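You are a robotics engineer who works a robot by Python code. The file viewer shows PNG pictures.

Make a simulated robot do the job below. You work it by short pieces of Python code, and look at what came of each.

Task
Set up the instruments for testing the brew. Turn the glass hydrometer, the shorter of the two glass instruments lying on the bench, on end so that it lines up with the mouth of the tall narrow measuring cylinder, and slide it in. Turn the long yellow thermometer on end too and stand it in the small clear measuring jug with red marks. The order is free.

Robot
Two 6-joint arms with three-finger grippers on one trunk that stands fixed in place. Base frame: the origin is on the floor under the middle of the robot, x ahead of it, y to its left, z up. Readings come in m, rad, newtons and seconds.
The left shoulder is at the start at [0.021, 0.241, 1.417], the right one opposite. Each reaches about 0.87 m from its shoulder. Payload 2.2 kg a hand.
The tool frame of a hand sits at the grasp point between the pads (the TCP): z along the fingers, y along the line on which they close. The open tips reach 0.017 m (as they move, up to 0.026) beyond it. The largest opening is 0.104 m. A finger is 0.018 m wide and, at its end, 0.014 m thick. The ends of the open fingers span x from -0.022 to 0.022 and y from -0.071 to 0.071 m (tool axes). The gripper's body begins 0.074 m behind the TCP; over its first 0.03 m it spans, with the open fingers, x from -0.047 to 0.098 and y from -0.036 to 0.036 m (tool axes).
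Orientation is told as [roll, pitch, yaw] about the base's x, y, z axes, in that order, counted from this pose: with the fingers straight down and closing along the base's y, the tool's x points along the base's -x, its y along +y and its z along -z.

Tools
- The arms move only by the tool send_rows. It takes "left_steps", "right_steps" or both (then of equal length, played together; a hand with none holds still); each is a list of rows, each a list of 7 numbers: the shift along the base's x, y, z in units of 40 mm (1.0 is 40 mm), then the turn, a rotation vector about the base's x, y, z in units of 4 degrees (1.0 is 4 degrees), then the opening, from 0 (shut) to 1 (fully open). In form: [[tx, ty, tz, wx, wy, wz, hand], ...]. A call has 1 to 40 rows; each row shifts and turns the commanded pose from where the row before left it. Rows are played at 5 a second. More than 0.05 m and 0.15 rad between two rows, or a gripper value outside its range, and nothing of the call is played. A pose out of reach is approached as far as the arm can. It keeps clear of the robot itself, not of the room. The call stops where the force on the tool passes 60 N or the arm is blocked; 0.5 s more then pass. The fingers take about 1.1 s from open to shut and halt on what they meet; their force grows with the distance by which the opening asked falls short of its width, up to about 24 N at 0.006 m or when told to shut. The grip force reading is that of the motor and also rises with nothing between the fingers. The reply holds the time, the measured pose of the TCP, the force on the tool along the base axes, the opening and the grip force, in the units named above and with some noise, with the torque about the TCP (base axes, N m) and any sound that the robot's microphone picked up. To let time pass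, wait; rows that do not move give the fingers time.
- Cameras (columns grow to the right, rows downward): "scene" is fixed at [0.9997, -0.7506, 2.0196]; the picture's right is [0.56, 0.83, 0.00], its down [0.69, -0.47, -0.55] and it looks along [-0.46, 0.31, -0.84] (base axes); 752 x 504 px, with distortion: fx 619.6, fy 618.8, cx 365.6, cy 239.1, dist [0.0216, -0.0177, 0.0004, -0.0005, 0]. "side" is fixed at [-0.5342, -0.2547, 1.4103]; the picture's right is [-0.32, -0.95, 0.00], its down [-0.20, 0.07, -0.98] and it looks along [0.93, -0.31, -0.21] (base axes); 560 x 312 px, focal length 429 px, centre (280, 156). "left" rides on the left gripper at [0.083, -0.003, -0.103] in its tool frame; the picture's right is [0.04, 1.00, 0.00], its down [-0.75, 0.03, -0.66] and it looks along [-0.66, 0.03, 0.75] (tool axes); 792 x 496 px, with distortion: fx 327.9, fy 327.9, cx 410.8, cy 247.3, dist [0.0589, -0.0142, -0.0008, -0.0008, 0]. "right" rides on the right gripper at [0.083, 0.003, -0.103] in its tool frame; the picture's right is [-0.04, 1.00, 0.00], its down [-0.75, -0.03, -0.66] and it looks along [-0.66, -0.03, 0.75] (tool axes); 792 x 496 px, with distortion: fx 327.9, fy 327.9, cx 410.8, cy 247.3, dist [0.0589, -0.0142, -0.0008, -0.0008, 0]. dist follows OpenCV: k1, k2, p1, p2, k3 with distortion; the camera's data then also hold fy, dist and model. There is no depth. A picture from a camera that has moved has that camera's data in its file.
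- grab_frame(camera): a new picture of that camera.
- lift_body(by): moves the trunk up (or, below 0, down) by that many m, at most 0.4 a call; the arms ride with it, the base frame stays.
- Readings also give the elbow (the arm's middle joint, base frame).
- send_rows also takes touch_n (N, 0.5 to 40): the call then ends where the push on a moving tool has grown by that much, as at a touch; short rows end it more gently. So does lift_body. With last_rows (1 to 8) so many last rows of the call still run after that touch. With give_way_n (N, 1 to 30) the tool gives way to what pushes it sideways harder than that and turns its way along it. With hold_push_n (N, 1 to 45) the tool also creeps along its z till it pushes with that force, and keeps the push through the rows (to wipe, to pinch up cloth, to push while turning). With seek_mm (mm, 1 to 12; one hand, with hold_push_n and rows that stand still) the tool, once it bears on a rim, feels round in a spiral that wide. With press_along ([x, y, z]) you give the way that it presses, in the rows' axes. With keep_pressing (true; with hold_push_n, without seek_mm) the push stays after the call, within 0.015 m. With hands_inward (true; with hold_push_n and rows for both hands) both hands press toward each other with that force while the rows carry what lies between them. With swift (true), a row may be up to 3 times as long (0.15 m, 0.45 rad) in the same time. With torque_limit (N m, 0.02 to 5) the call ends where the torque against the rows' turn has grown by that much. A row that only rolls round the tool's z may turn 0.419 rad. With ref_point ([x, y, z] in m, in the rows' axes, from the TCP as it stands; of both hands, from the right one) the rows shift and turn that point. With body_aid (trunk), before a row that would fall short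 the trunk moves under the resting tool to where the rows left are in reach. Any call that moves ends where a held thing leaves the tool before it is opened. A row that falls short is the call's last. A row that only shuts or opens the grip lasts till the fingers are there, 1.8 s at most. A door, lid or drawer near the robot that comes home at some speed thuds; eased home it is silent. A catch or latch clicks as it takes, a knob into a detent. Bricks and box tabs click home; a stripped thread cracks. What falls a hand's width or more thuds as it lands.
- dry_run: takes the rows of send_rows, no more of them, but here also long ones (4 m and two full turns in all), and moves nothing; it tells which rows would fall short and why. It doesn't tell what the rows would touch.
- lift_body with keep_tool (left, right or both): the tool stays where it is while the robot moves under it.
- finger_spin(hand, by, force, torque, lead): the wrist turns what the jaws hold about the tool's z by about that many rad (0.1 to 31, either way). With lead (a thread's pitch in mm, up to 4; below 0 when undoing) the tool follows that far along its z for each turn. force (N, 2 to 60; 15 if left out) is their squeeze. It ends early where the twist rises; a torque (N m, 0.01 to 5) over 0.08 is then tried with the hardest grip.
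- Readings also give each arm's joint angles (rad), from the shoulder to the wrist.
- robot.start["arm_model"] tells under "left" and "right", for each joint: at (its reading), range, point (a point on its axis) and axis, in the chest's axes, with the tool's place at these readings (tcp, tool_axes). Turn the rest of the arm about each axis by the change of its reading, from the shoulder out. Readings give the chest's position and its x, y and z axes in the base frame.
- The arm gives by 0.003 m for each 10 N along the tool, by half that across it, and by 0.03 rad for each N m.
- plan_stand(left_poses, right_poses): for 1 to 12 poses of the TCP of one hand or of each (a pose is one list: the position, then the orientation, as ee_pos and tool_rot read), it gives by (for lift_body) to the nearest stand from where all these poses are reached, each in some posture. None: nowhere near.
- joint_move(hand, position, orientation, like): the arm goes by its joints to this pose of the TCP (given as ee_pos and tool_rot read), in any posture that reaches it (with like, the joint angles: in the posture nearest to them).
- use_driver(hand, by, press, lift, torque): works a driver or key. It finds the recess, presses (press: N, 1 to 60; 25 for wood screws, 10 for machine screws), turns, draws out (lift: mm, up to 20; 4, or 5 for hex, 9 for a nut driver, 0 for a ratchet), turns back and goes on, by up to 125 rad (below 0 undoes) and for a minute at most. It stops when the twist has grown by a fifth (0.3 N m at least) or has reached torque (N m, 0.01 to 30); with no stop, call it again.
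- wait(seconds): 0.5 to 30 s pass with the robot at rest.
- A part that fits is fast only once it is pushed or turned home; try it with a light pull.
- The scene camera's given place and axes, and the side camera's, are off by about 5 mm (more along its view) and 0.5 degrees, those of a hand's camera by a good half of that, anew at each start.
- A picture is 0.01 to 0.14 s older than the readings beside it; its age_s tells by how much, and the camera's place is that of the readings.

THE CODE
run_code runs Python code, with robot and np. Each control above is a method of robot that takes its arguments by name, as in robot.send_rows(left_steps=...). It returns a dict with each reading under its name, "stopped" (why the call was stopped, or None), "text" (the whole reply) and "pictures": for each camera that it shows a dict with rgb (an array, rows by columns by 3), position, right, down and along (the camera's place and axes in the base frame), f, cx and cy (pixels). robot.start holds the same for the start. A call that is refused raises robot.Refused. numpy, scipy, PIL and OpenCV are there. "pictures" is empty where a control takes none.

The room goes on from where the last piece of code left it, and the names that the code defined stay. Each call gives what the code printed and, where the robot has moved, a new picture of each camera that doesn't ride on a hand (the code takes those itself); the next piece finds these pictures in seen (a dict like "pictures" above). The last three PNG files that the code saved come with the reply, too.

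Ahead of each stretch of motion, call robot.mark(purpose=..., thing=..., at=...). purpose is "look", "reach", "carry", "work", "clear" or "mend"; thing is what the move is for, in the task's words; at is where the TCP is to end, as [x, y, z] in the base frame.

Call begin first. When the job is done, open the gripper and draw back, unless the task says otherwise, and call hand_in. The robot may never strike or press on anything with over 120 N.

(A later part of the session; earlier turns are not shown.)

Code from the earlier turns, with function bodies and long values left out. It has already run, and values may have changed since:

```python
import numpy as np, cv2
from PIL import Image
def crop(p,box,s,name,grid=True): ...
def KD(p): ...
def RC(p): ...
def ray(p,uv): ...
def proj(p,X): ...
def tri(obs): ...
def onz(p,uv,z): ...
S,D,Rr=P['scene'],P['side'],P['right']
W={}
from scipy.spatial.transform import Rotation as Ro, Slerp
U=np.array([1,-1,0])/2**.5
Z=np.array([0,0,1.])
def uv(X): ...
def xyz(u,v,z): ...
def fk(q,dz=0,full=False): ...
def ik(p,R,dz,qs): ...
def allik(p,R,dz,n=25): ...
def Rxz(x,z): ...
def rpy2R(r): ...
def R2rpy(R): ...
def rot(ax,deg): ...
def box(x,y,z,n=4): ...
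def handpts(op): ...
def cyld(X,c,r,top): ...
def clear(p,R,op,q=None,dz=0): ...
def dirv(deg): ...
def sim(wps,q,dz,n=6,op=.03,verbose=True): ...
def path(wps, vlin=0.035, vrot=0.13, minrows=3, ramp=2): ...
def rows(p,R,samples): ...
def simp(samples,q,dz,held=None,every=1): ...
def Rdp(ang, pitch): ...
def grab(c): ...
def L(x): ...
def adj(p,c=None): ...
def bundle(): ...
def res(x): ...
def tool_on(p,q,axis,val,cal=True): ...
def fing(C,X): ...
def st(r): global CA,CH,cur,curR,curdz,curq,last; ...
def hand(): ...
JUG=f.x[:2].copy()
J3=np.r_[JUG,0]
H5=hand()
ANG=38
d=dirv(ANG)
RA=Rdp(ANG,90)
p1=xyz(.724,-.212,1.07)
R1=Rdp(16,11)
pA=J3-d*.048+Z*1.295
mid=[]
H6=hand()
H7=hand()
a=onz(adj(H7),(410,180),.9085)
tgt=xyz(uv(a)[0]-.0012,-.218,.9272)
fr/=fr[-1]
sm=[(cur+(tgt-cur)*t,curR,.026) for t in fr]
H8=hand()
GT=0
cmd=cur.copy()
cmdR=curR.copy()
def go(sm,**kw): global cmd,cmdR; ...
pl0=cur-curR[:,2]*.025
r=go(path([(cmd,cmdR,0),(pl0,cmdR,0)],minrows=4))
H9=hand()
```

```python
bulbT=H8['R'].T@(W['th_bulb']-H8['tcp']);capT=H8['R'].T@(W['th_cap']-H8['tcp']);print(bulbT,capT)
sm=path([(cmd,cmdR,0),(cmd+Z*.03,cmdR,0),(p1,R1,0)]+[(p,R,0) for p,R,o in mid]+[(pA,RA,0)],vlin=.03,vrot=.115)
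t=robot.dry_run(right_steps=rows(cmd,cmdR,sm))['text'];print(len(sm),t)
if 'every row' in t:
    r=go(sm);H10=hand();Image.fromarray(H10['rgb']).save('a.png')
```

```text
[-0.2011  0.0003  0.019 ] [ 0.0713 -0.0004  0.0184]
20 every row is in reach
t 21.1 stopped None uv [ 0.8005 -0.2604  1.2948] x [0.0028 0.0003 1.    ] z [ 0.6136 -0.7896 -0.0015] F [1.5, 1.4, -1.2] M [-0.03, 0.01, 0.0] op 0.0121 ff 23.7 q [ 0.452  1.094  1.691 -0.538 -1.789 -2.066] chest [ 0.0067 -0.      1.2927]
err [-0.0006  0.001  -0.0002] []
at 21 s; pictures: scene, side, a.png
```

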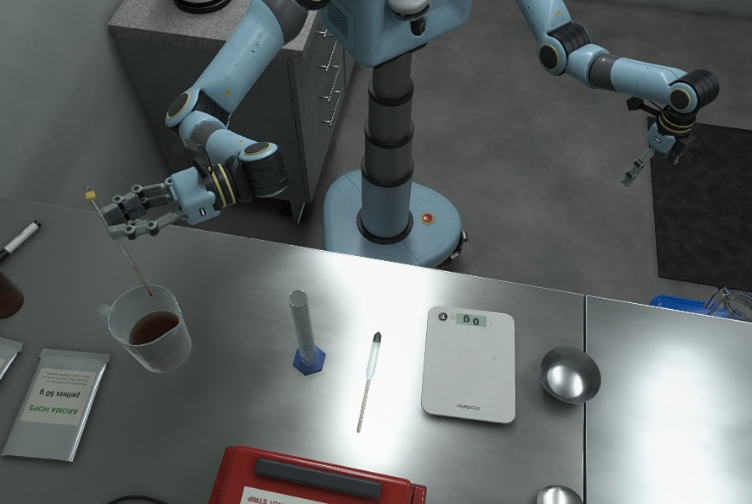

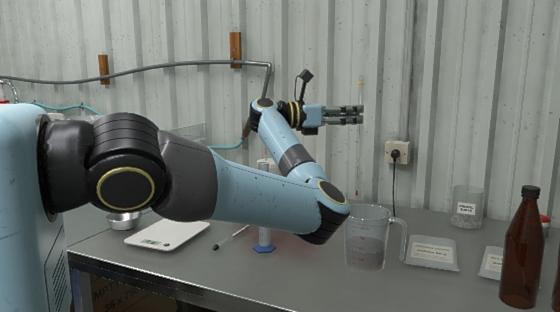

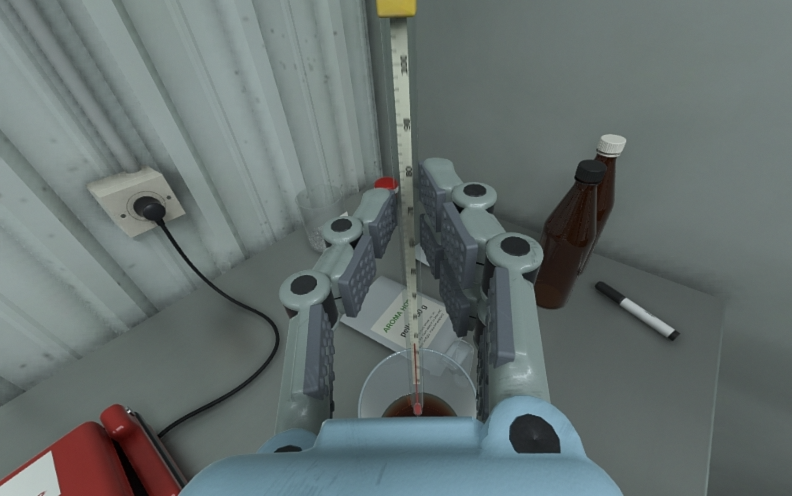

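```python
sc=seen['scene'];sc['cam']='scene';sd=seen['side'];sd['cam']='side'
print(proj(adj(sc),cur+curR@bulbT),proj(adj(sd),cur+curR@bulbT),proj(adj(sc),cur+curR@capT))
for q in [(150,369.5),(161,372),(175,368),(186,358),(191,345)]:
    X=onz(adj(S),q,.903);print(round(np.linalg.norm(X[:2]-JUG),4),end=' ')
for q in [(359,405),(418,349.5),(478,405),(372,372),(463,370)]:
    X=onz(adj(H10),q,1.046);print(round(np.linalg.norm(X[:2]-JUG),4),end=' ')
tipT=np.array([-.2045,0,.019])
def jugpose(rb,z,th):
    R=Rdp(ANG,90-th);return (J3+d*rb+Z*z-R@tipT,R,0)
sm=path([(cmd,cmdR,0),jugpose(-.031,1.01,2),jugpose(-.035,.96,12),jugpose(-.039,.932,23),jugpose(-.0405,.92,32)],vlin=.022,vrot=.08)
print()
for p,R,o in sm:
    b=p+R@tipT;a=b+R[:,0]*(1.046-b[2])/R[2,0];print(round((b-J3)@d,3),round(b[2],3),'at rim',round((a-J3)@d,3),end=' | ')
print();simp(sm,curq,0,every=2)
t=robot.dry_run(right_steps=rows(cmd,cmdR,sm))['text'];print(len(sm),t)
```

```text
[[151.8094 293.0183]] [[355.6837 194.4191]] [[ 93.3668 194.892 ]]
0.0496 0.0508 0.0508 0.0503 0.0503 0.0599 0.0534 0.0585 0.057 0.0555 
-0.029 1.083 at rim -0.029 | -0.029 1.069 at rim -0.029 | -0.03 1.047 at rim -0.03 | -0.03 1.025 at rim -0.03 | -0.031 1.004 at rim -0.03 | -0.033 0.985 at rim -0.027 | -0.034 0.968 at rim -0.021 | -0.036 0.953 at rim -0.013 | -0.038 0.941 at rim -0.002 | -0.039 0.932 at rim 0.009 | -0.04 0.925 at rim 0.023 | -0.04 0.921 at rim 0.033 | -0.041 0.92 at rim 0.038 | 
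0 [ 0.801 -0.261  1.288] [ 0.43  1.09  1.69 -0.53 -1.78 -2.04] e0.000 st0.03 jug0.196 cyl0.142 bench0.328 arm0.138
2 [ 0.802 -0.263  1.252] [ 0.35  1.09  1.68 -0.52 -1.78 -1.95] e0.000 st0.05 jug0.163 cyl0.125 bench0.293 arm0.115
4 [ 0.805 -0.267  1.209] [ 0.28  1.06  1.64 -0.5  -1.76 -1.86] e0.000 st0.04 jug0.127 cyl0.105 bench0.253 arm0.096
6 [ 0.819 -0.285  1.173] [ 0.26  1.1   1.57 -0.33 -1.73 -1.79] e0.000 st0.10 jug0.097 cyl0.102 bench0.228 arm0.092
8 [ 0.836 -0.307  1.141] [ 0.26  1.14  1.47 -0.14 -1.66 -1.75] e0.000 st0.10 jug0.066 cyl0.106 bench0.211 arm0.098
10 [ 0.854 -0.329  1.115] [ 0.3   1.16  1.34  0.03 -1.57 -1.77] e0.000 st0.08 jug0.037 cyl0.12 bench0.183 arm0.115
12 [ 0.863 -0.34   1.103] [ 0.35  1.16  1.26  0.09 -1.53 -1.82] e0.000 st0.03 jug0.025 cyl0.131 bench0.171 arm0.122
13 every row is in reach
at 21 s; pictures: scene, side
```

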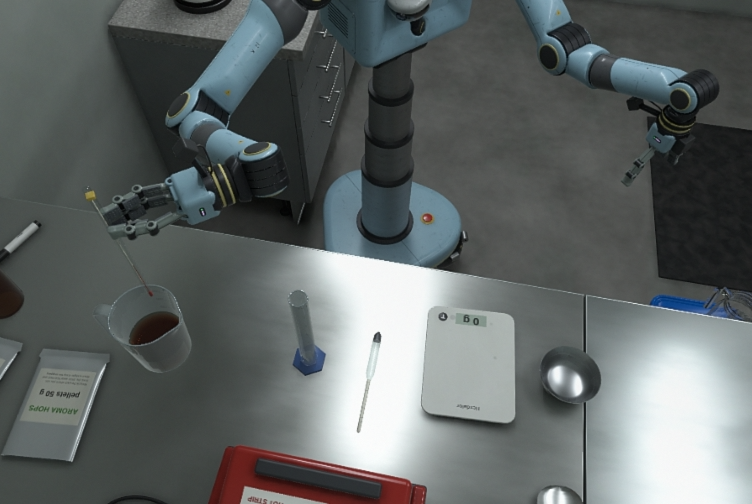

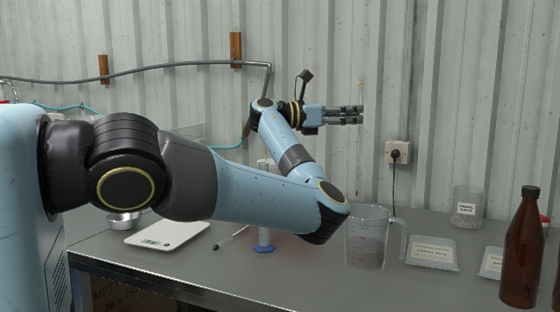

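```python
r=go(sm);H11=hand();Image.fromarray(H11['rgb']).save('a.png')
sc=grab('scene');sc['cam']='scene';sd=grab('side');sd['cam']='side'
crop(sc,(50,230,230,385),5,'b.png');crop(sd,(320,140,450,285),6,'c.png')
```

```text
t 24.8 stopped None uv [ 0.8615 -0.3403  1.1043] x [ 0.3311 -0.4173  0.8463] z [ 0.5259 -0.663  -0.5327] F [-1.1, 0.2, 0.1] M [0.04, 0.02, 0.01] op 0.0121 ff 24.1 q [ 0.323  1.178  1.274  0.12  -1.529 -1.806] chest [ 0.0063 -0.0002  1.2927]
err [-0.001  -0.0002  0.0008] []
at 25 s; pictures: scene, side, a.png, b.png, c.png
```

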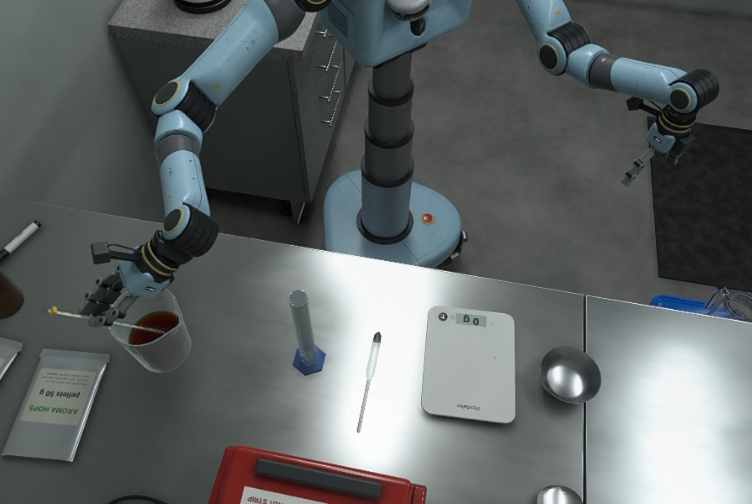

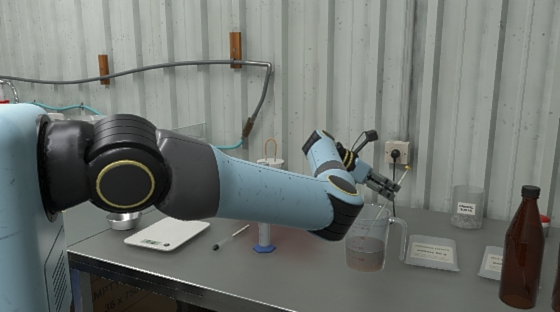

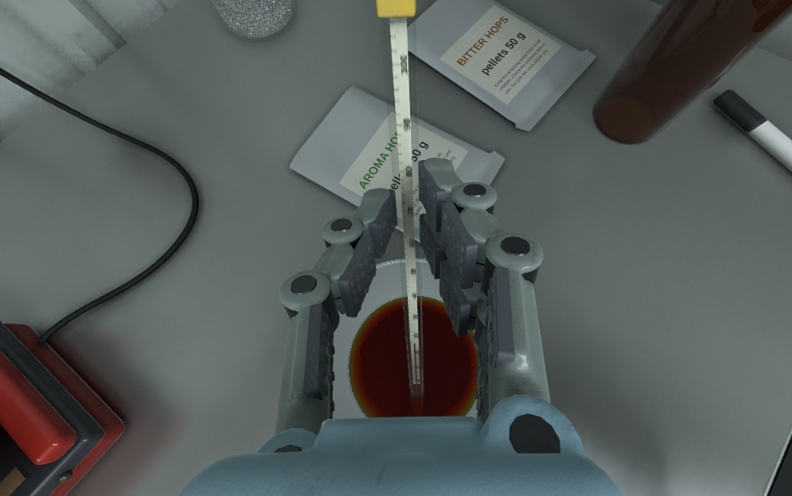

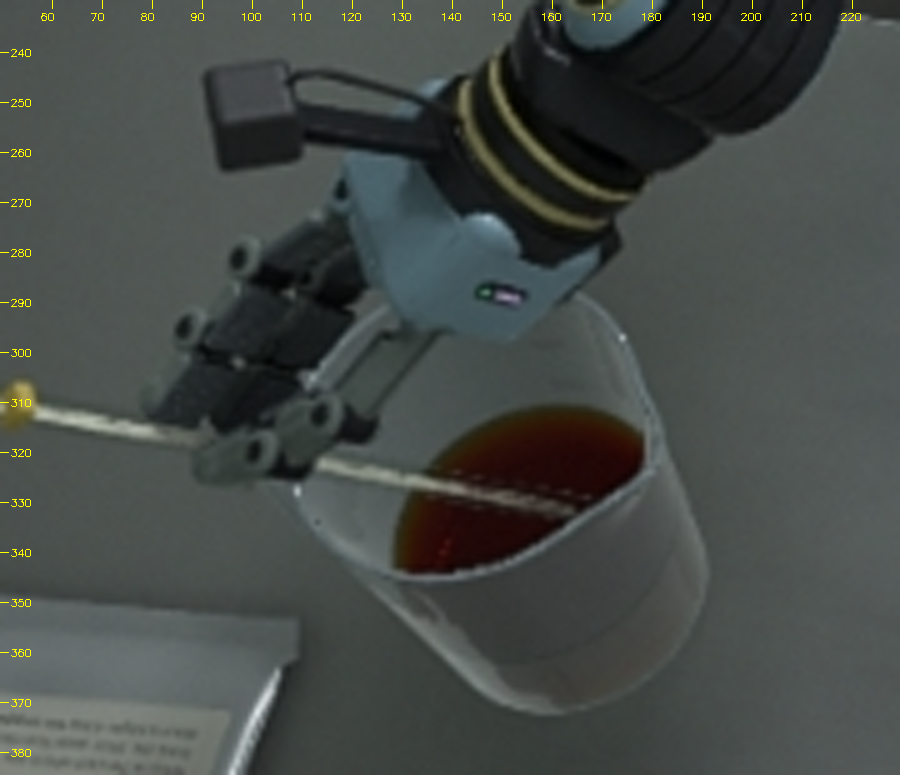

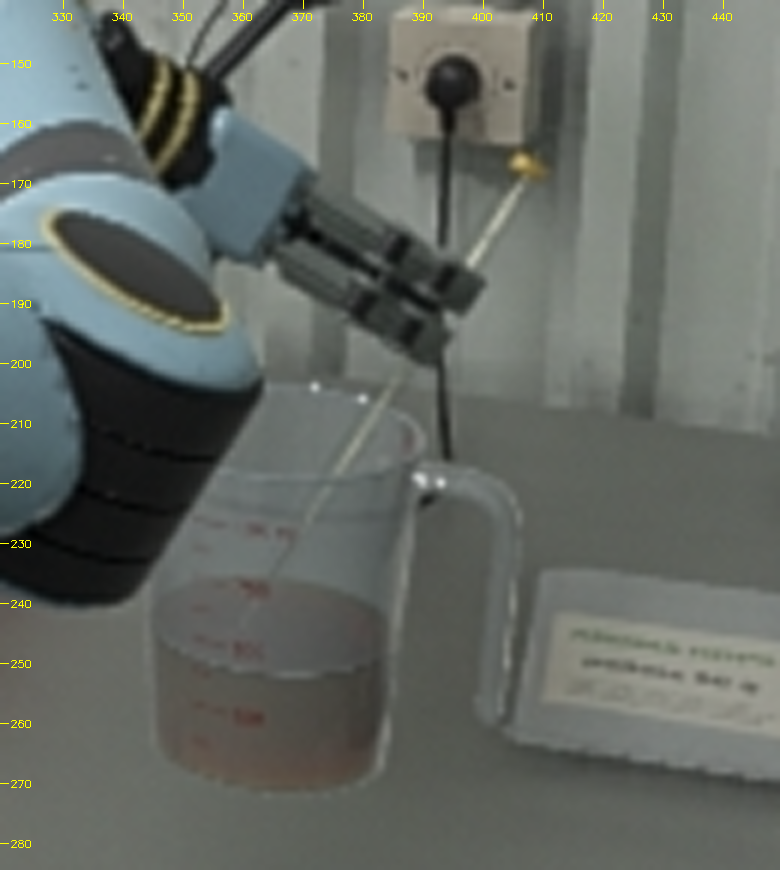

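```python
X=onz(adj(H11),(412,261),1.046);print('far rim',(X-J3)@d)
p0=cmd.copy();R0_=cmdR.copy()
steps=np.cumsum([.002,.003,.003,.002,.002,.0015,.0015,.001,.001])
r=go([(p0-Z*s,R0_,0) for s in steps],touch_n=1.5)
b=cur+curR@tipT;a=b+curR[:,0]*(1.046-b[2])/curR[2,0];print('tip',(b-J3)@d,b[2],'at rim',(a-J3)@d)
H12=hand();crop(H12,(320,150,500,430),3,'a.png');crop(H11,(320,150,500,430),3,'b.png')
sd=grab('side');crop(sd,(320,140,450,285),6,'c.png')
```

```text
far rim 0.05634952005419509
t 26.8 stopped stopped in row 8 (right hand): the force on the tool changed by as much as was asked; the commanded pose now lies on the row's line, as far along as the tool got uv [ 0.862  -0.3413  1.0927] x [ 0.3311 -0.4173  0.8463] z [ 0.5244 -0.6643 -0.5327] F [0.0, -0.5, -1.0] M [0.0, 0.03, -0.01] op 0.0121 ff 23.5 q [ 0.311  1.162  1.262  0.11  -1.511 -1.792] chest [ 0.0063 -0.      1.2927]
err [0. 0. 0.] ["stopped in row 8 (right hand): the force on the tool changed by as much as was asked; the commanded pose now lies on the row's line, as far along as the tool got"]
tip -0.04040519263990983 0.909510321650626 at rim 0.045506547606147134
at 27 s; pictures: scene, side, a.png, b.png, c.png
```

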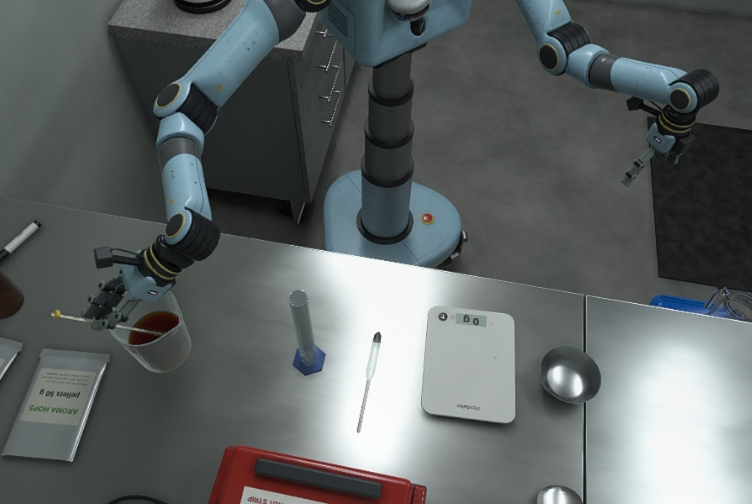

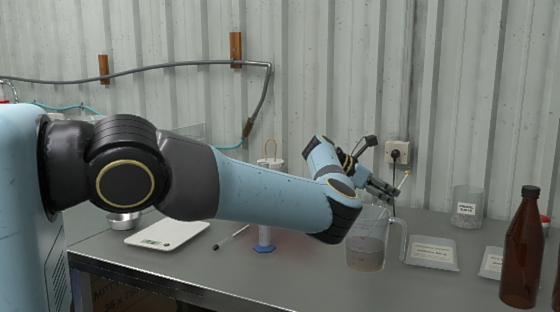

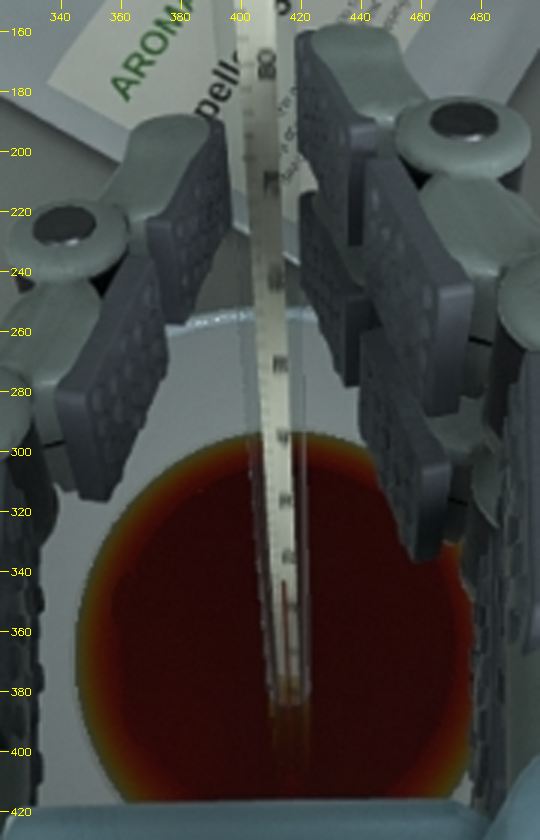

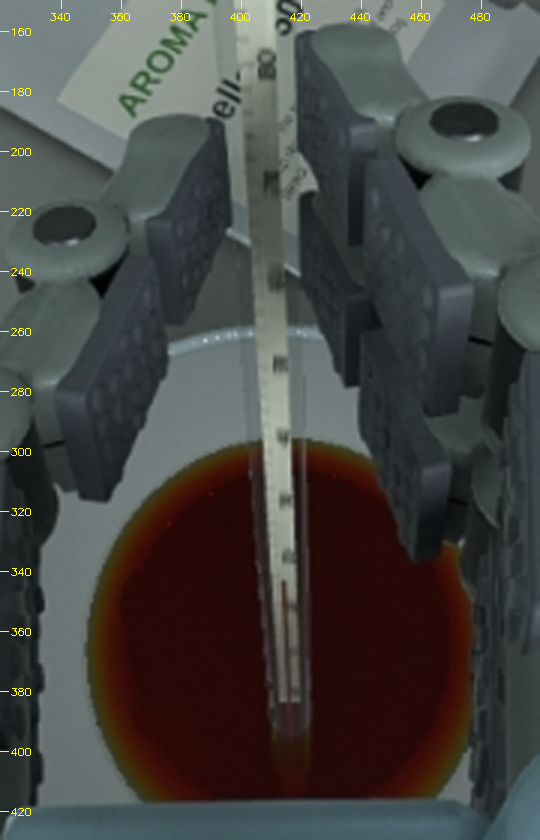

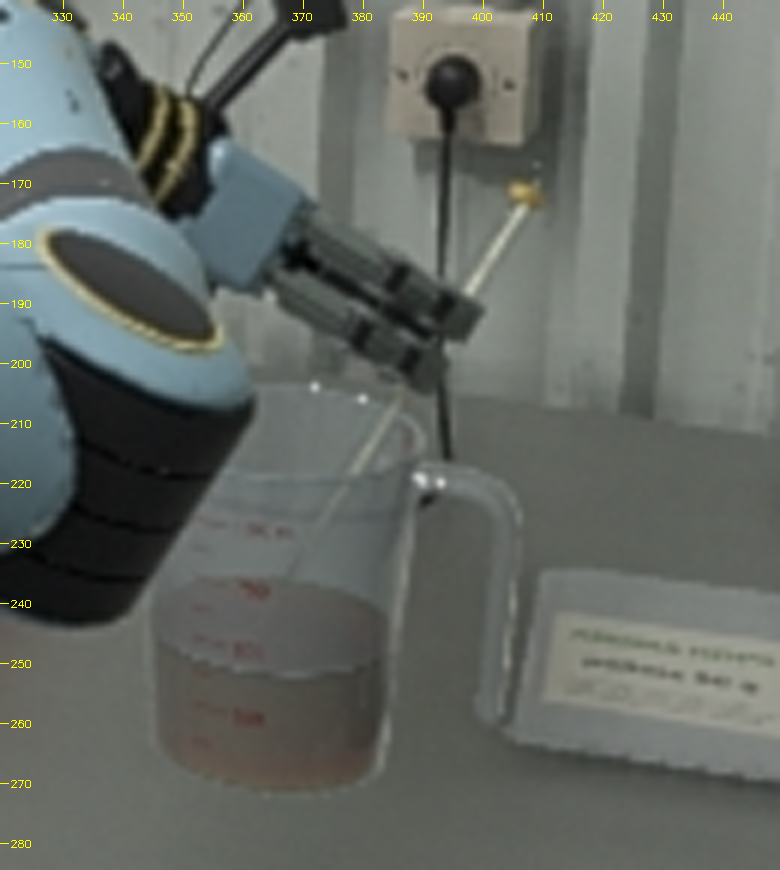

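```python
pb=cmd-cmdR[:,2]*.05
robot.mark(purpose='clear',thing='long yellow thermometer',at=L(pb))
r=go([(cmd,cmdR,.036)]*2+path([(cmd,cmdR,.036),(pb,cmdR,.036)],minrows=4))
H13=hand();Image.fromarray(H13['rgb']).save('a.png')
sc=grab('scene');sd=grab('side')
crop(sc,(30,230,230,385),5,'b.png');crop(sd,(320,140,450,285),6,'c.png')
```

```text
t 28.9 stopped None uv [ 0.8345 -0.3072  1.1169] x [ 0.3319 -0.4167  0.8463] z [ 0.5257 -0.6632 -0.5327] F [-0.2, 0.3, -0.8] M [0.01, 0.01, 0.01] op 0.0361 ff 0.0 q [ 0.278  1.199  1.436  0.152 -1.669 -1.751] chest [ 0.0064 -0.0001  1.2927]
err [-0.0013  0.0009 -0.0024] []
at 29 s; pictures: scene, side, a.png, b.png, c.png
```

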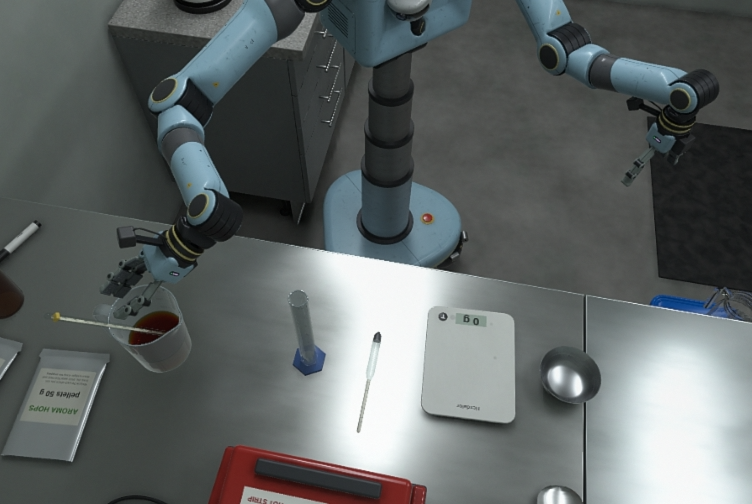

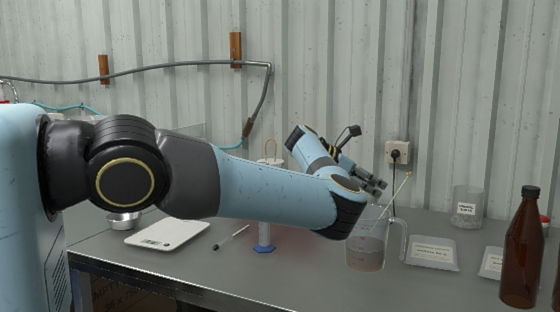

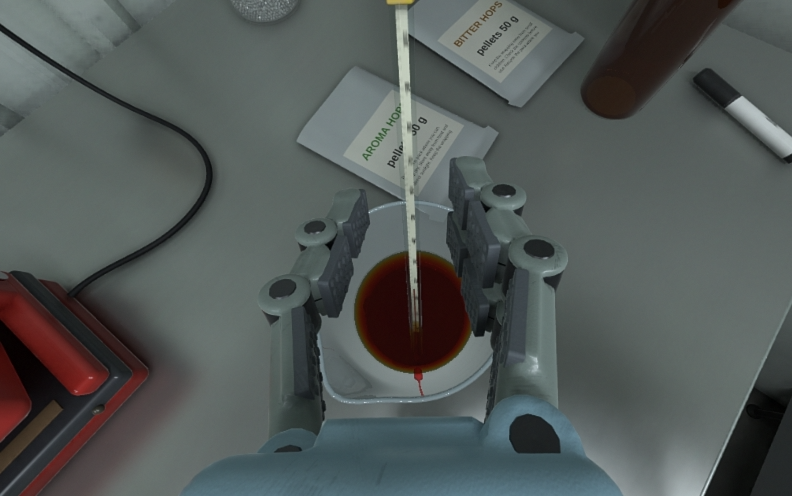

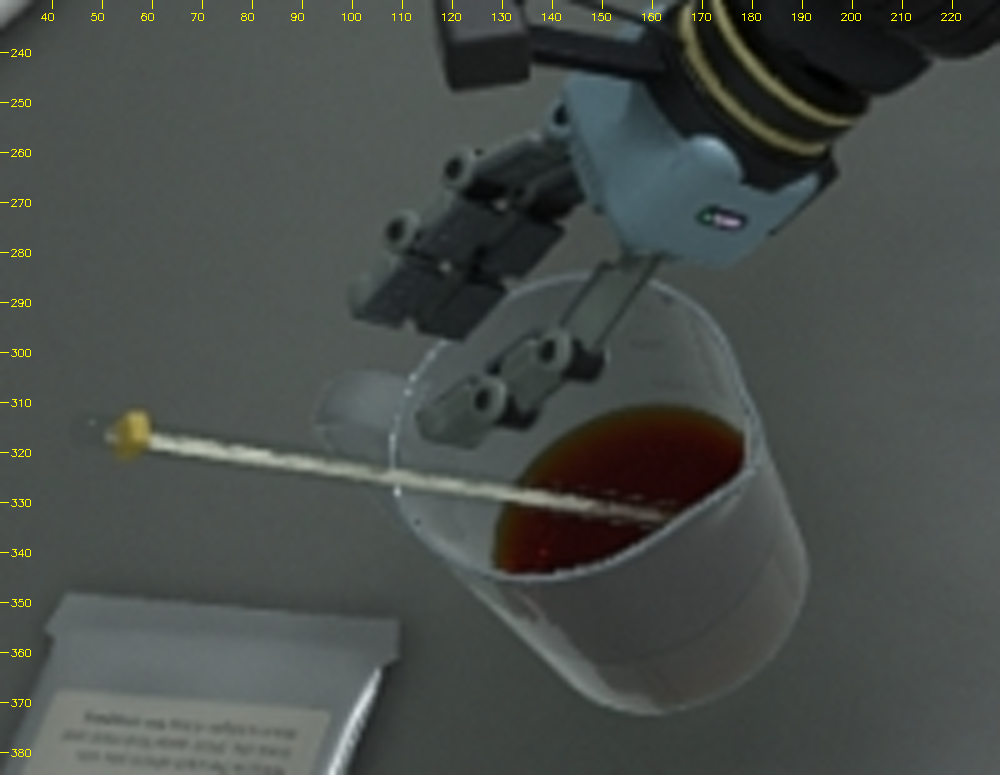

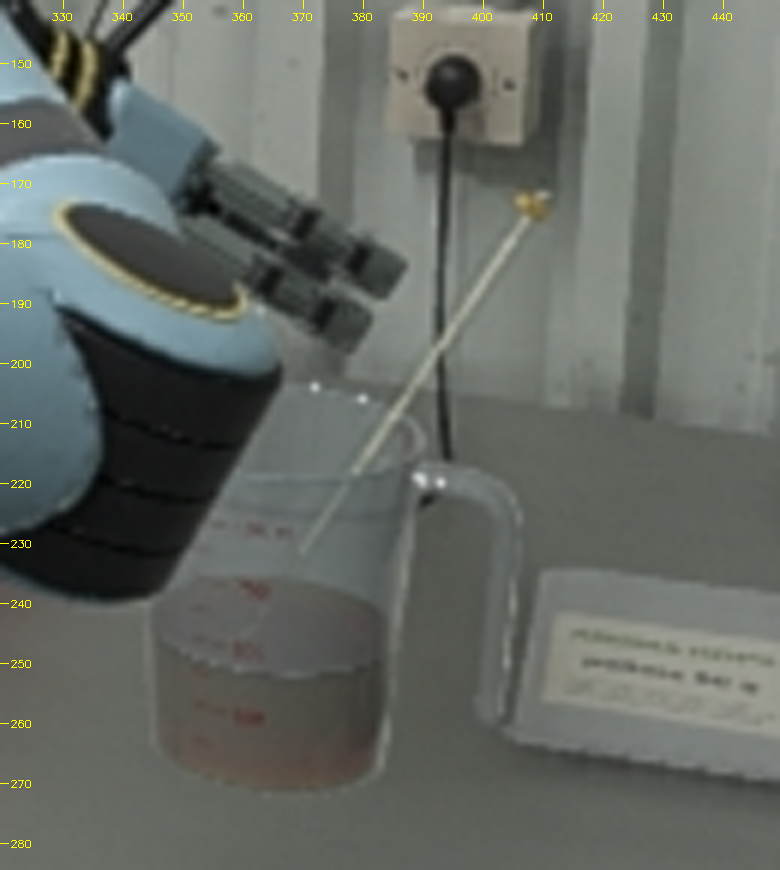

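```python
TILT=6
Rh=Rdp(90,TILT)
# TCP height so that the lowest finger corner is about 1 mm over the bench (touch was at 0.926 with 0.0007 from roll)
zg=.9253+.022*np.sin(np.radians(TILT))+.001
phb=xyz(.774,.1002,zg)
pre=phb-Rh[:,2]*.055
qpre,e=ik(pre,Rh,0,[1,.38,0,.8,.16,-1.7,-2.64]);print(zg,qpre,e)
best=[]
for u in (.66,.70,.74):
  for z in (1.08,1.14,1.20):
    for ang,pit in ((55,25),(55,40),(70,30),(70,45)):
      for v in (-.03,.03):
        sm=path([(cmd,cmdR,.036),(xyz(u,v,z),Rdp(ang,pit),.038),(pre,Rh,.04)],vlin=.045,vrot=.14,ramp=0)
        cs=[clear(p,R,o) for p,R,o in sm]
        c=min(x['cyl'] for x in cs);cj=min(x['jug'] for x in cs)
        if c<.04 or cj<.028: continue
        q=curq;m5=0;mr=0;em=0
        for p,R,o in sm:
            q,e=ik(p,R,0,q);m5=min(m5,q[5]);mr=max(mr,q[1]);em=max(em,e)
        if em<1e-4: best.append((len(sm),u,v,z,ang,pit,c,cj,round(m5,2),round(mr,2)))
for b in sorted(best): print(b)
```

```text
0.9285996261918884 [ 0.9565  0.3939  0.      0.9118  0.1871 -1.7832 -2.619 ] 1.263528547812775e-07
(13, 0.7, -0.03, 1.08, 70, 45, 0.041, 0.039, np.float64(-1.98), np.float64(1.24))
at 29 s; pictures: none, as the robot has not moved
```

```python
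def ev(sm,q):
    cs=[clear(p,R,o) for p,R,o in sm]
    m5=0;mr=0;em=0;ca=9
    for p,R,o in sm:
        q,e=ik(p,R,0,q);m5=min(m5,q[5]);mr=max(mr,q[1]);em=max(em,e);ca=min(ca,clear(p,R,o,q,0)['arm'])
    return dict(n=len(sm),cyl=min(x['cyl'] for x in cs),jug=min(x['jug'] for x in cs),arm=ca,q5=round(float(m5),2),roll=round(float(mr),2),e=round(float(em),4))
cands={
'a':[(xyz(.72,-.17,1.11),Rdp(55,56)),(xyz(.675,-.02,1.05),Rdp(75,42)),(xyz(.715,.085,1.01),Rdp(88,20))],
'b':[(xyz(.73,-.18,1.11),Rdp(55,56)),(xyz(.685,-.02,1.04),Rdp(78,42)),(xyz(.725,.085,1.005),Rdp(90,20))],
'c':[(xyz(.74,-.19,1.11),Rdp(52,54)),(xyz(.68,-.03,1.04),Rdp(75,38)),(xyz(.72,.085,1.0),Rdp(90,18))],
}
for k,c in cands.items():
    sm=path([(cmd,cmdR,.036)]+[(p,R,.036) for p,R in c]+[(pre,Rh,.036)],vlin=.04,vrot=.13);print(k,ev(sm,curq))
```

```text
a {'n': 17, 'cyl': 0.058, 'jug': 0.039, 'arm': 0.067, 'q5': -1.96, 'roll': 1.43, 'e': 0.0}
b {'n': 17, 'cyl': 0.057, 'jug': 0.039, 'arm': 0.067, 'q5': -1.89, 'roll': 1.46, 'e': 0.0}
c {'n': 16, 'cyl': 0.057, 'jug': 0.038, 'arm': 0.067, 'q5': -1.94, 'roll': 1.34, 'e': 0.0}
at 29 s; pictures: none, as the robot has not moved
```

```python
t=robot.dry_run(right_steps=rows(cmd,cmdR,sm))['text'];print(t)
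q=curq
for p,R,o in sm[::3]:
    q,e=ik(p,R,0,q);print(np.round(uv(fk(q,0,True)[2][3]),2),end='')
if 'every row' in t:
    robot.mark(purpose='reach',thing='glass hydrometer',at=L(phb))
    r=go(sm);H14=hand();Image.fromarray(H14['rgb']).save('a.png');crop(H14,(340,0,480,260),4,'b.png')
```

```text
every row is in reach
[ 0.46 -0.34  1.18][ 0.45 -0.37  1.21][ 0.44 -0.32  1.12][ 0.41 -0.22  1.04][ 0.43 -0.11  1.05][ 0.47 -0.05  1.13]t 32.7 stopped None uv [0.7656 0.102  0.9816] x [ 0.9945 -0.0002  0.1048] z [ 0.1048 -0.01   -0.9944] F [0.1, 0.0, -0.3] M [-0.03, -0.01, 0.0] op 0.0361 ff 0.2 q [ 0.951  0.387  0.923  0.18  -1.791 -2.615] chest [ 0.0067 -0.      1.2927]
err [-0.0027  0.0018 -0.0017] []
at 33 s; pictures: scene, side, a.png, b.png
```

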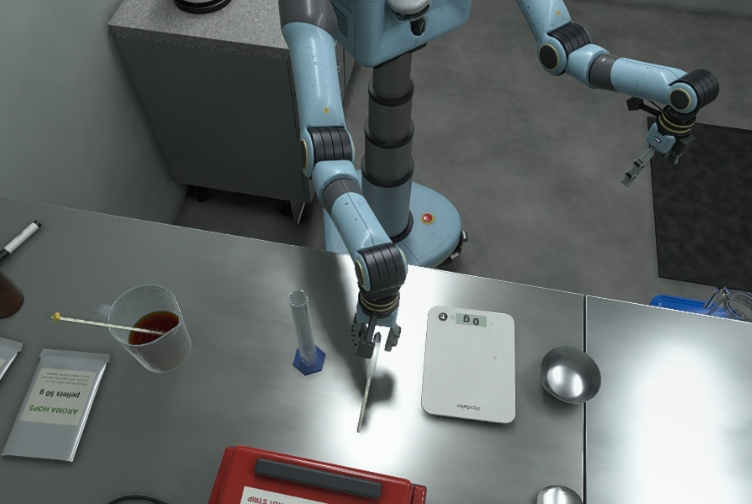

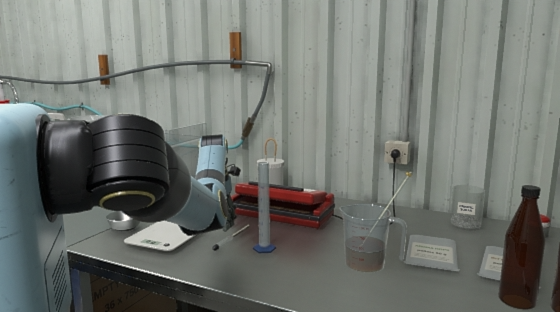

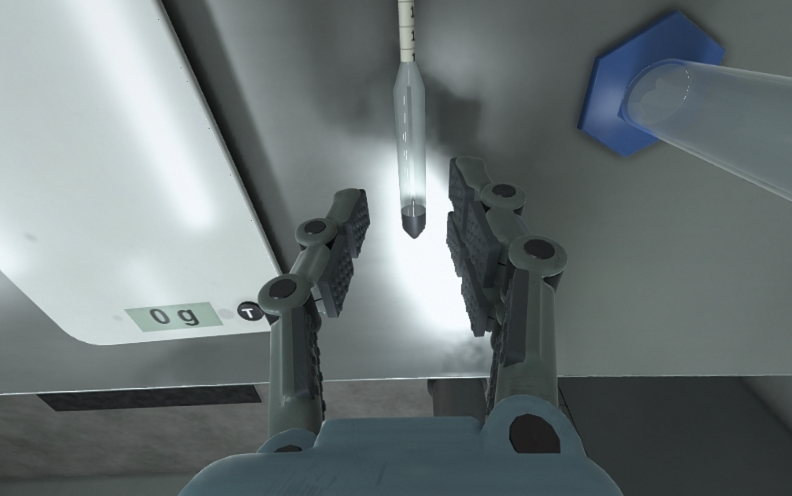

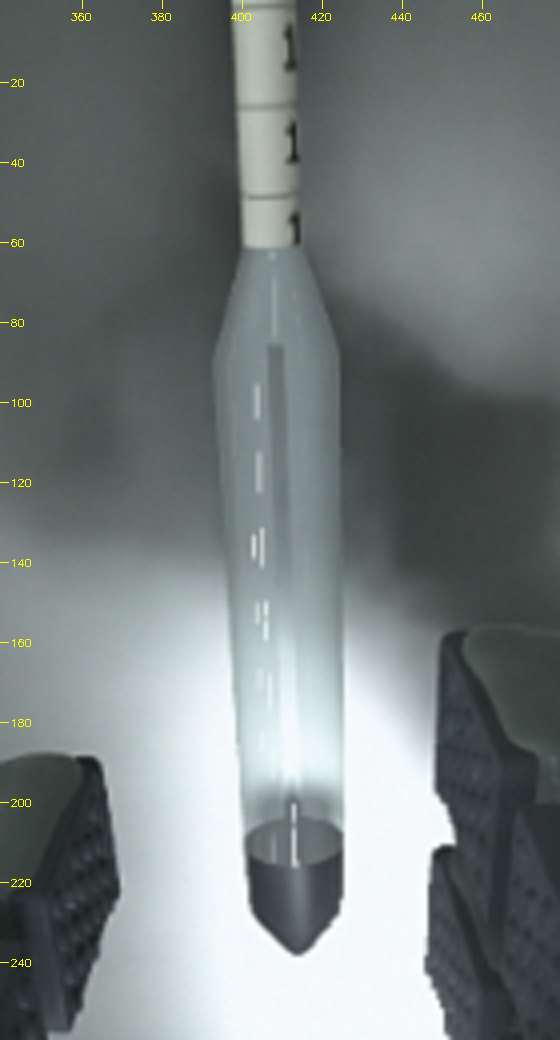

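```python
MR=rpy2R(robot.start['right_tool_rot']).T@RC(Rr).T;MP=rpy2R(robot.start['right_tool_rot']).T@(Rr['position']-np.array(robot.start['right_ee_pos']));print(MP,MR.T)
def hand():
    p=grab('right');p['cam']='right';R=Ro.from_matrix(RC(p).T@MR.T).as_matrix();p['R']=R;p['tcp']=p['position']-R@MP;return p
H14=hand();print(uv(H14['tcp']),uv(H14['R'][:,0]),uv(H14['R'][:,2]),uv(cmd))
crop(H14,(340,0,480,260),4,'a.png');crop(H14,(560,0,792,210),4,'b.png')
```

```text
[ 0.0837  0.0038 -0.1039] [[-0.041   0.9992  0.0006]
 [-0.7537 -0.0306 -0.6565]
 [-0.656  -0.0274  0.7543]]
[0.7659 0.1034 0.9805] [ 0.9944 -0.0003  0.1061] [ 0.1061 -0.0069 -0.9943] [0.7683 0.1002 0.9833]
at 33 s; pictures: a.png, b.png
```

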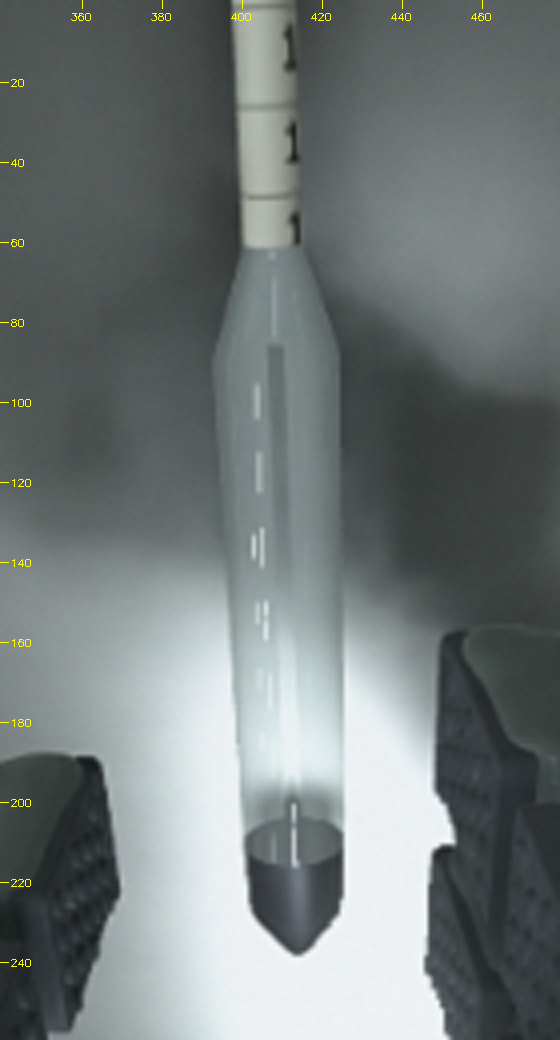

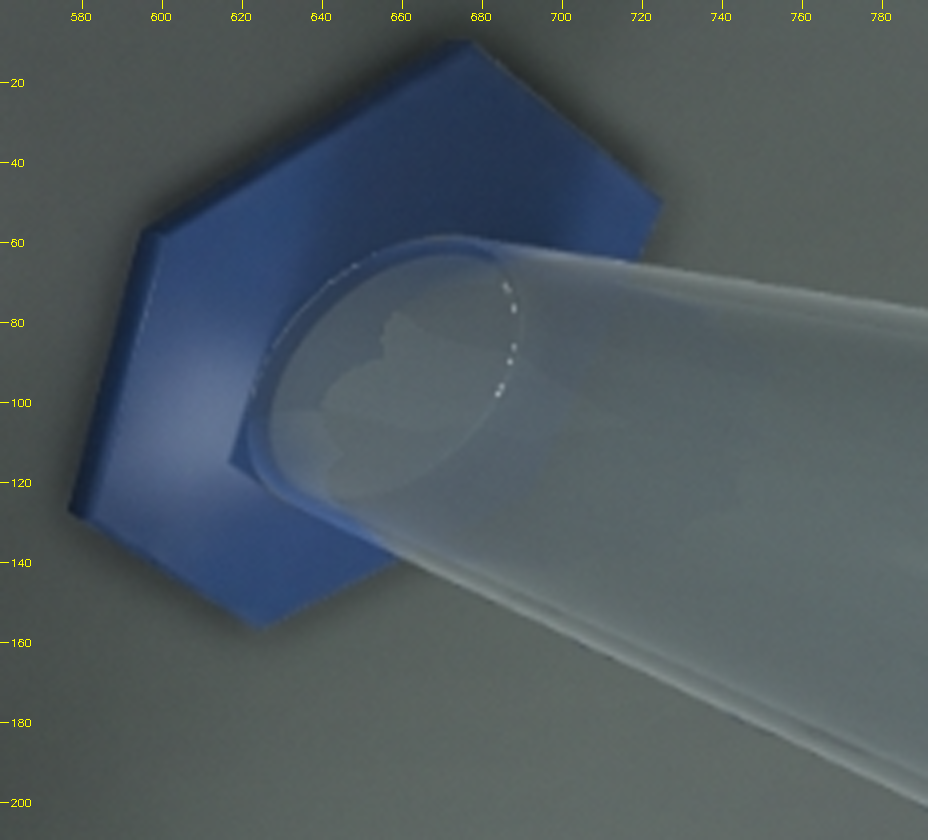

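```python
A=adj(H14)
for n,q in [('tip',(413.8,238)),('col',(413,209.7)),('colL',(400.7,210)),('colR',(425.3,210)),('shL',(392.5,89)),('shR',(424.5,89)),('neck',(407.3,60)),('stL',(397.8,10)),('stR',(413.6,10))]: print(n,uv(onz(A,q,.911)))
hx=[onz(A,q,.906) for q in [(678,9.5),(725,50),(624.5,156.5),(582,128),(600,58)]];print([uv(h) for h in hx]);print('floor',uv(onz(A,(657,94),.913)))
cmd,cmdR=cur.copy(),curR.copy()
vh=(uv(onz(A,(413,209.7),.911))[1]+uv(onz(A,(407.3,60),.911))[1])/2
phb=xyz(.773,vh,zg+.001)
sm=path([(cmd,cmdR,.036),(phb,Rh,.036)],vlin=.014)
r=go(sm+[sm[-1]])
H15=hand();Image.fromarray(H15['rgb']).save('a.png');print(uv(H15['tcp']))
```

```text
tip [0.7202 0.1028 0.911 ]
col [0.7412 0.1027 0.911 ]
colL [0.7413 0.1103 0.911 ]
colR [0.7407 0.095  0.911 ]
shL [0.8089 0.1105 0.911 ]
shR [0.8083 0.0947 0.911 ]
neck [0.8209 0.1026 0.911 ]
stL [0.8395 0.1059 0.911 ]
stR [0.8393 0.099  0.911 ]
[array([ 0.8333, -0.0188,  0.906 ]), array([ 0.8163, -0.0474,  0.906 ]), array([ 0.767 , -0.0187,  0.906 ]), array([0.7842, 0.0093, 0.906 ]), array([0.8166, 0.0098, 0.906 ])]
floor [ 0.8004 -0.0189  0.913 ]
t 34.1 stopped None uv [0.7751 0.1027 0.9304] x [ 0.9949 -0.0012  0.1008] z [ 0.1008  0.0009 -0.9949] F [-0.3, 0.4, 0.7] M [0.01, -0.01, -0.01] op 0.0361 ff 0.1 q [ 0.953  0.377  0.754  0.175 -1.625 -2.634] chest [0.0066 0.0001 1.2927]
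err [0.0021 0.0001 0.0008] []
[0.7735 0.1031 0.9287]
at 34 s; pictures: scene, side, a.png
```

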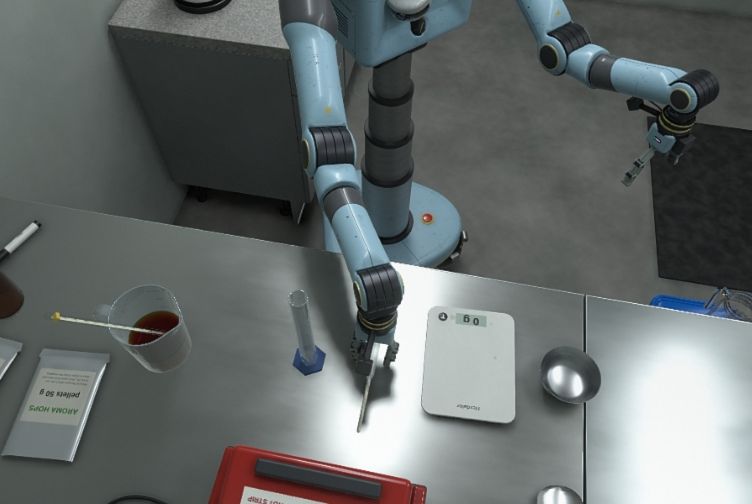

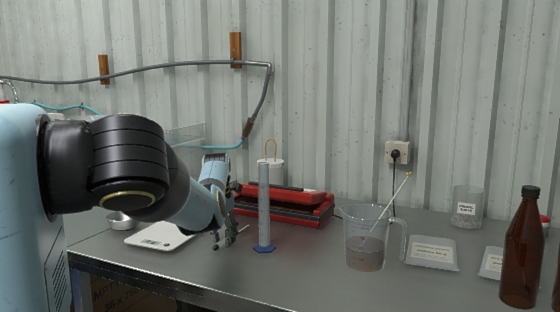

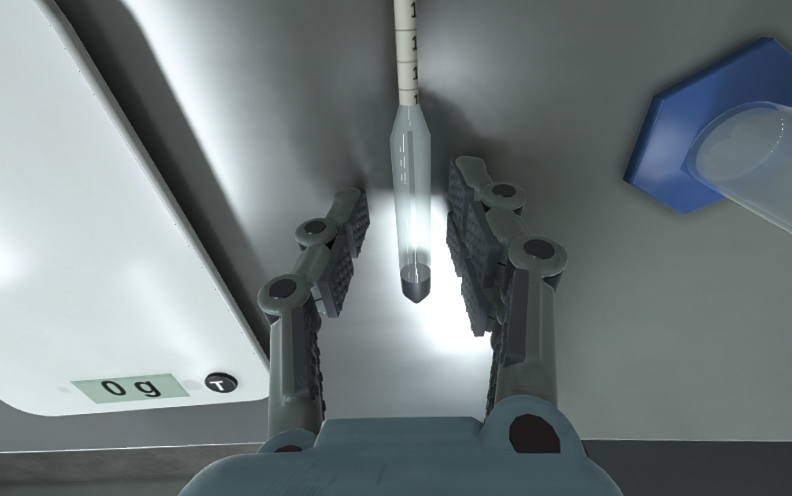

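```python
y=tool_on(H15,(412,200),2,.019)[1];print(y)
p=cmd+cmdR[:,1]*y
r=go([(p,Rh,0)]*4)
H16=hand();Image.fromarray(H16['rgb']).save('a.png')
SH=.113
if r['right_finger_force']>20 and r['right_opening']>.012:
    z_pick=cur[2];p0=cmd.copy();pe=p0-U*SH
    robot.mark(purpose='carry',thing='glass hydrometer',at=L(pe))
    sm=path([(p0,Rh,0),(p0-U*.008+Z*.008,Rh,0),(p0-U*SH/2+Z*.014,Rh,0),(pe+U*.008+Z*.009,Rh,0),(pe+Z*.004,Rh,0)],vlin=.022)
    t=robot.dry_run(right_steps=rows(cmd,cmdR,sm))['text'];print(t)
    if 'every row' in t:
        r=go(sm);H17=hand();Image.fromarray(H17['rgb']).save('b.png')
```

```text
0.0005645550427400402
t 35.5 stopped None uv [0.7741 0.1015 0.9291] x [ 0.9949 -0.0012  0.1008] z [ 0.1008  0.0009 -0.9949] F [0.6, -0.1, -0.1] M [-0.03, 0.02, 0.01] op 0.0169 ff 23.9 q [ 0.949  0.379  0.763  0.178 -1.627 -2.632] chest [0.0066 0.0001 1.2927]
err [ 0.0011 -0.0006 -0.0005] []
every row is in reach
t 37.5 stopped None uv [0.662  0.1024 0.9341] x [ 0.9949 -0.0012  0.1008] z [ 0.1008  0.0009 -0.9949] F [0.8, 0.5, 0.1] M [-0.04, -0.01, 0.01] op 0.0169 ff 23.6 q [ 0.592  0.344  1.44   0.246 -1.937 -2.431] chest [0.0065 0.0001 1.2927]
err [0.002  0.0003 0.0005] []
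at 38 s; pictures: scene, side, a.png, b.png
```

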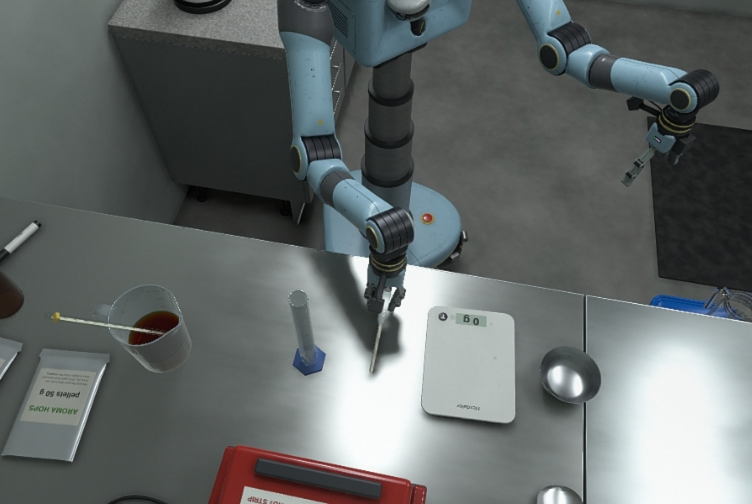

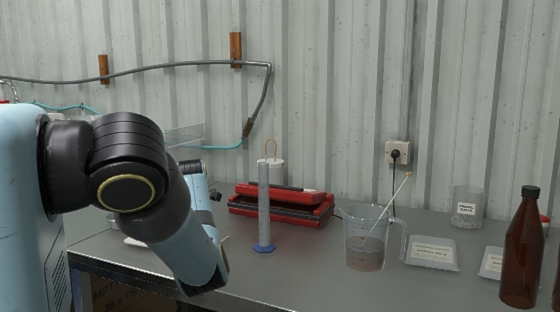

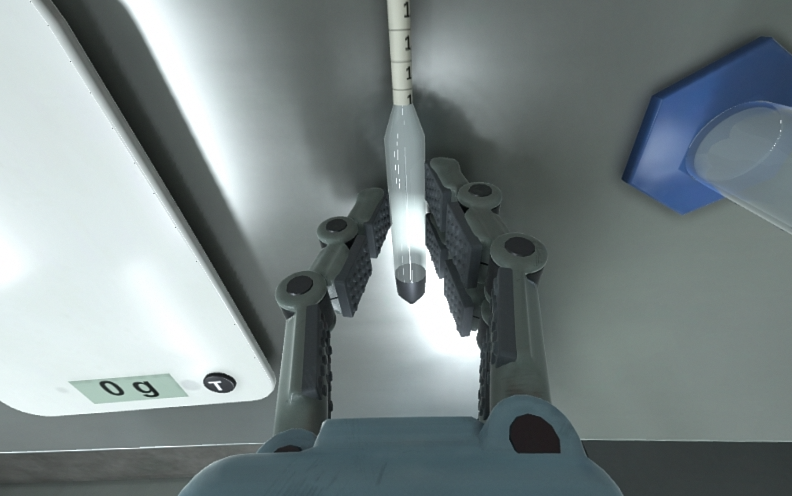

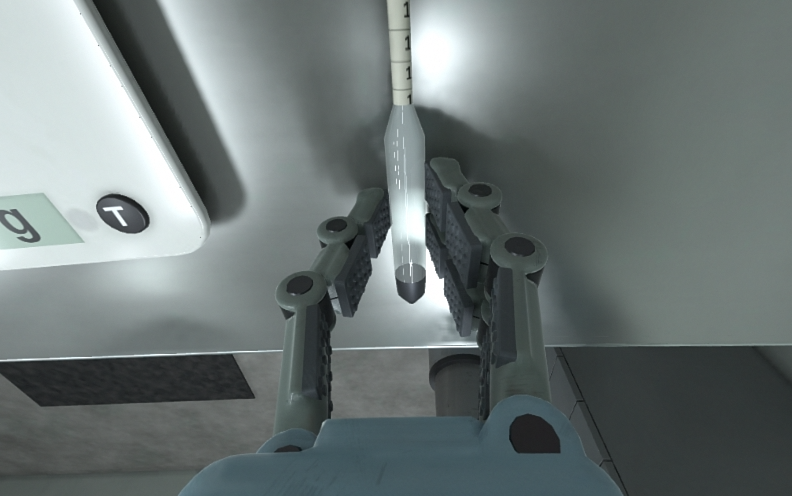

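```python
p0=cmd.copy()
r=go([(p0-Z*s,Rh,0) for s in np.cumsum([.0015,.0015,.001,.001,.0007])],touch_n=2)
z_set=cur[2]
r=go([(cmd,cmdR,.031)]*2)
H18=hand();Image.fromarray(H18['rgb']).save('a.png')
cmd,cmdR=cur.copy(),curR.copy()
ps=xyz(.7965,uv(cur)[1],.9315)
robot.mark(purpose='reach',thing="glass hydrometer, top of its stem",at=L(ps))
if r['right_opening']>.028:
    sm=path([(cmd,cmdR,.031),((cmd+ps)/2+Z*.004,Rh,.031),(ps,Rh,.031)],vlin=.025)
    t=robot.dry_run(right_steps=rows(cmd,cmdR,sm))['text'];print(t)
    if 'every row' in t:
        r=go(sm+[sm[-1]]);H19=hand();Image.fromarray(H19['rgb']).save('b.png');crop(H19,(320,130,500,310),5,'c.png')
```

```text
t 39.0 stopped stopped in row 5 (right hand): the force on the tool changed by as much as was asked; the commanded pose now lies on the row's line, as far along as the tool got uv [0.6609 0.1026 0.9297] x [ 0.9949 -0.0012  0.1008] z [ 0.1008  0.0009 -0.9949] F [-0.2, -0.8, 1.0] M [0.02, -0.01, -0.01] op 0.0169 ff 24.0 q [ 0.588  0.34   1.431  0.244 -1.925 -2.433] chest [0.0065 0.0001 1.2927]
err [0. 0. 0.] ["stopped in row 5 (right hand): the force on the tool changed by as much as was asked; the commanded pose now lies on the row's line, as far along as the tool got"]
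t 40.0 stopped None uv [0.6607 0.1017 0.929 ] x [ 0.9949 -0.0012  0.1008] z [ 0.1008  0.0009 -0.9949] F [0.1, 0.0, 0.7] M [-0.03, 0.0, 0.0] op 0.031 ff 0.1 q [ 0.586  0.342  1.433  0.246 -1.925 -2.433] chest [0.0065 0.0001 1.2927]
err [-0.0002 -0.0009 -0.0007] []
every row is in reach
t 42.0 stopped None uv [0.7958 0.1014 0.932 ] x [ 0.9947 -0.0012  0.1028] z [ 0.1028  0.0009 -0.9947] F [-1.2, 0.5, -0.1] M [-0.02, 0.03, 0.0] op 0.0308 ff 0.1 q [ 1.086  0.38   0.513  0.138 -1.508 -2.683] chest [0.0067 0.0002 1.2927]
err [-0.0007 -0.0003  0.0005] []
at 42 s; pictures: scene, side, a.png, b.png, c.png
```

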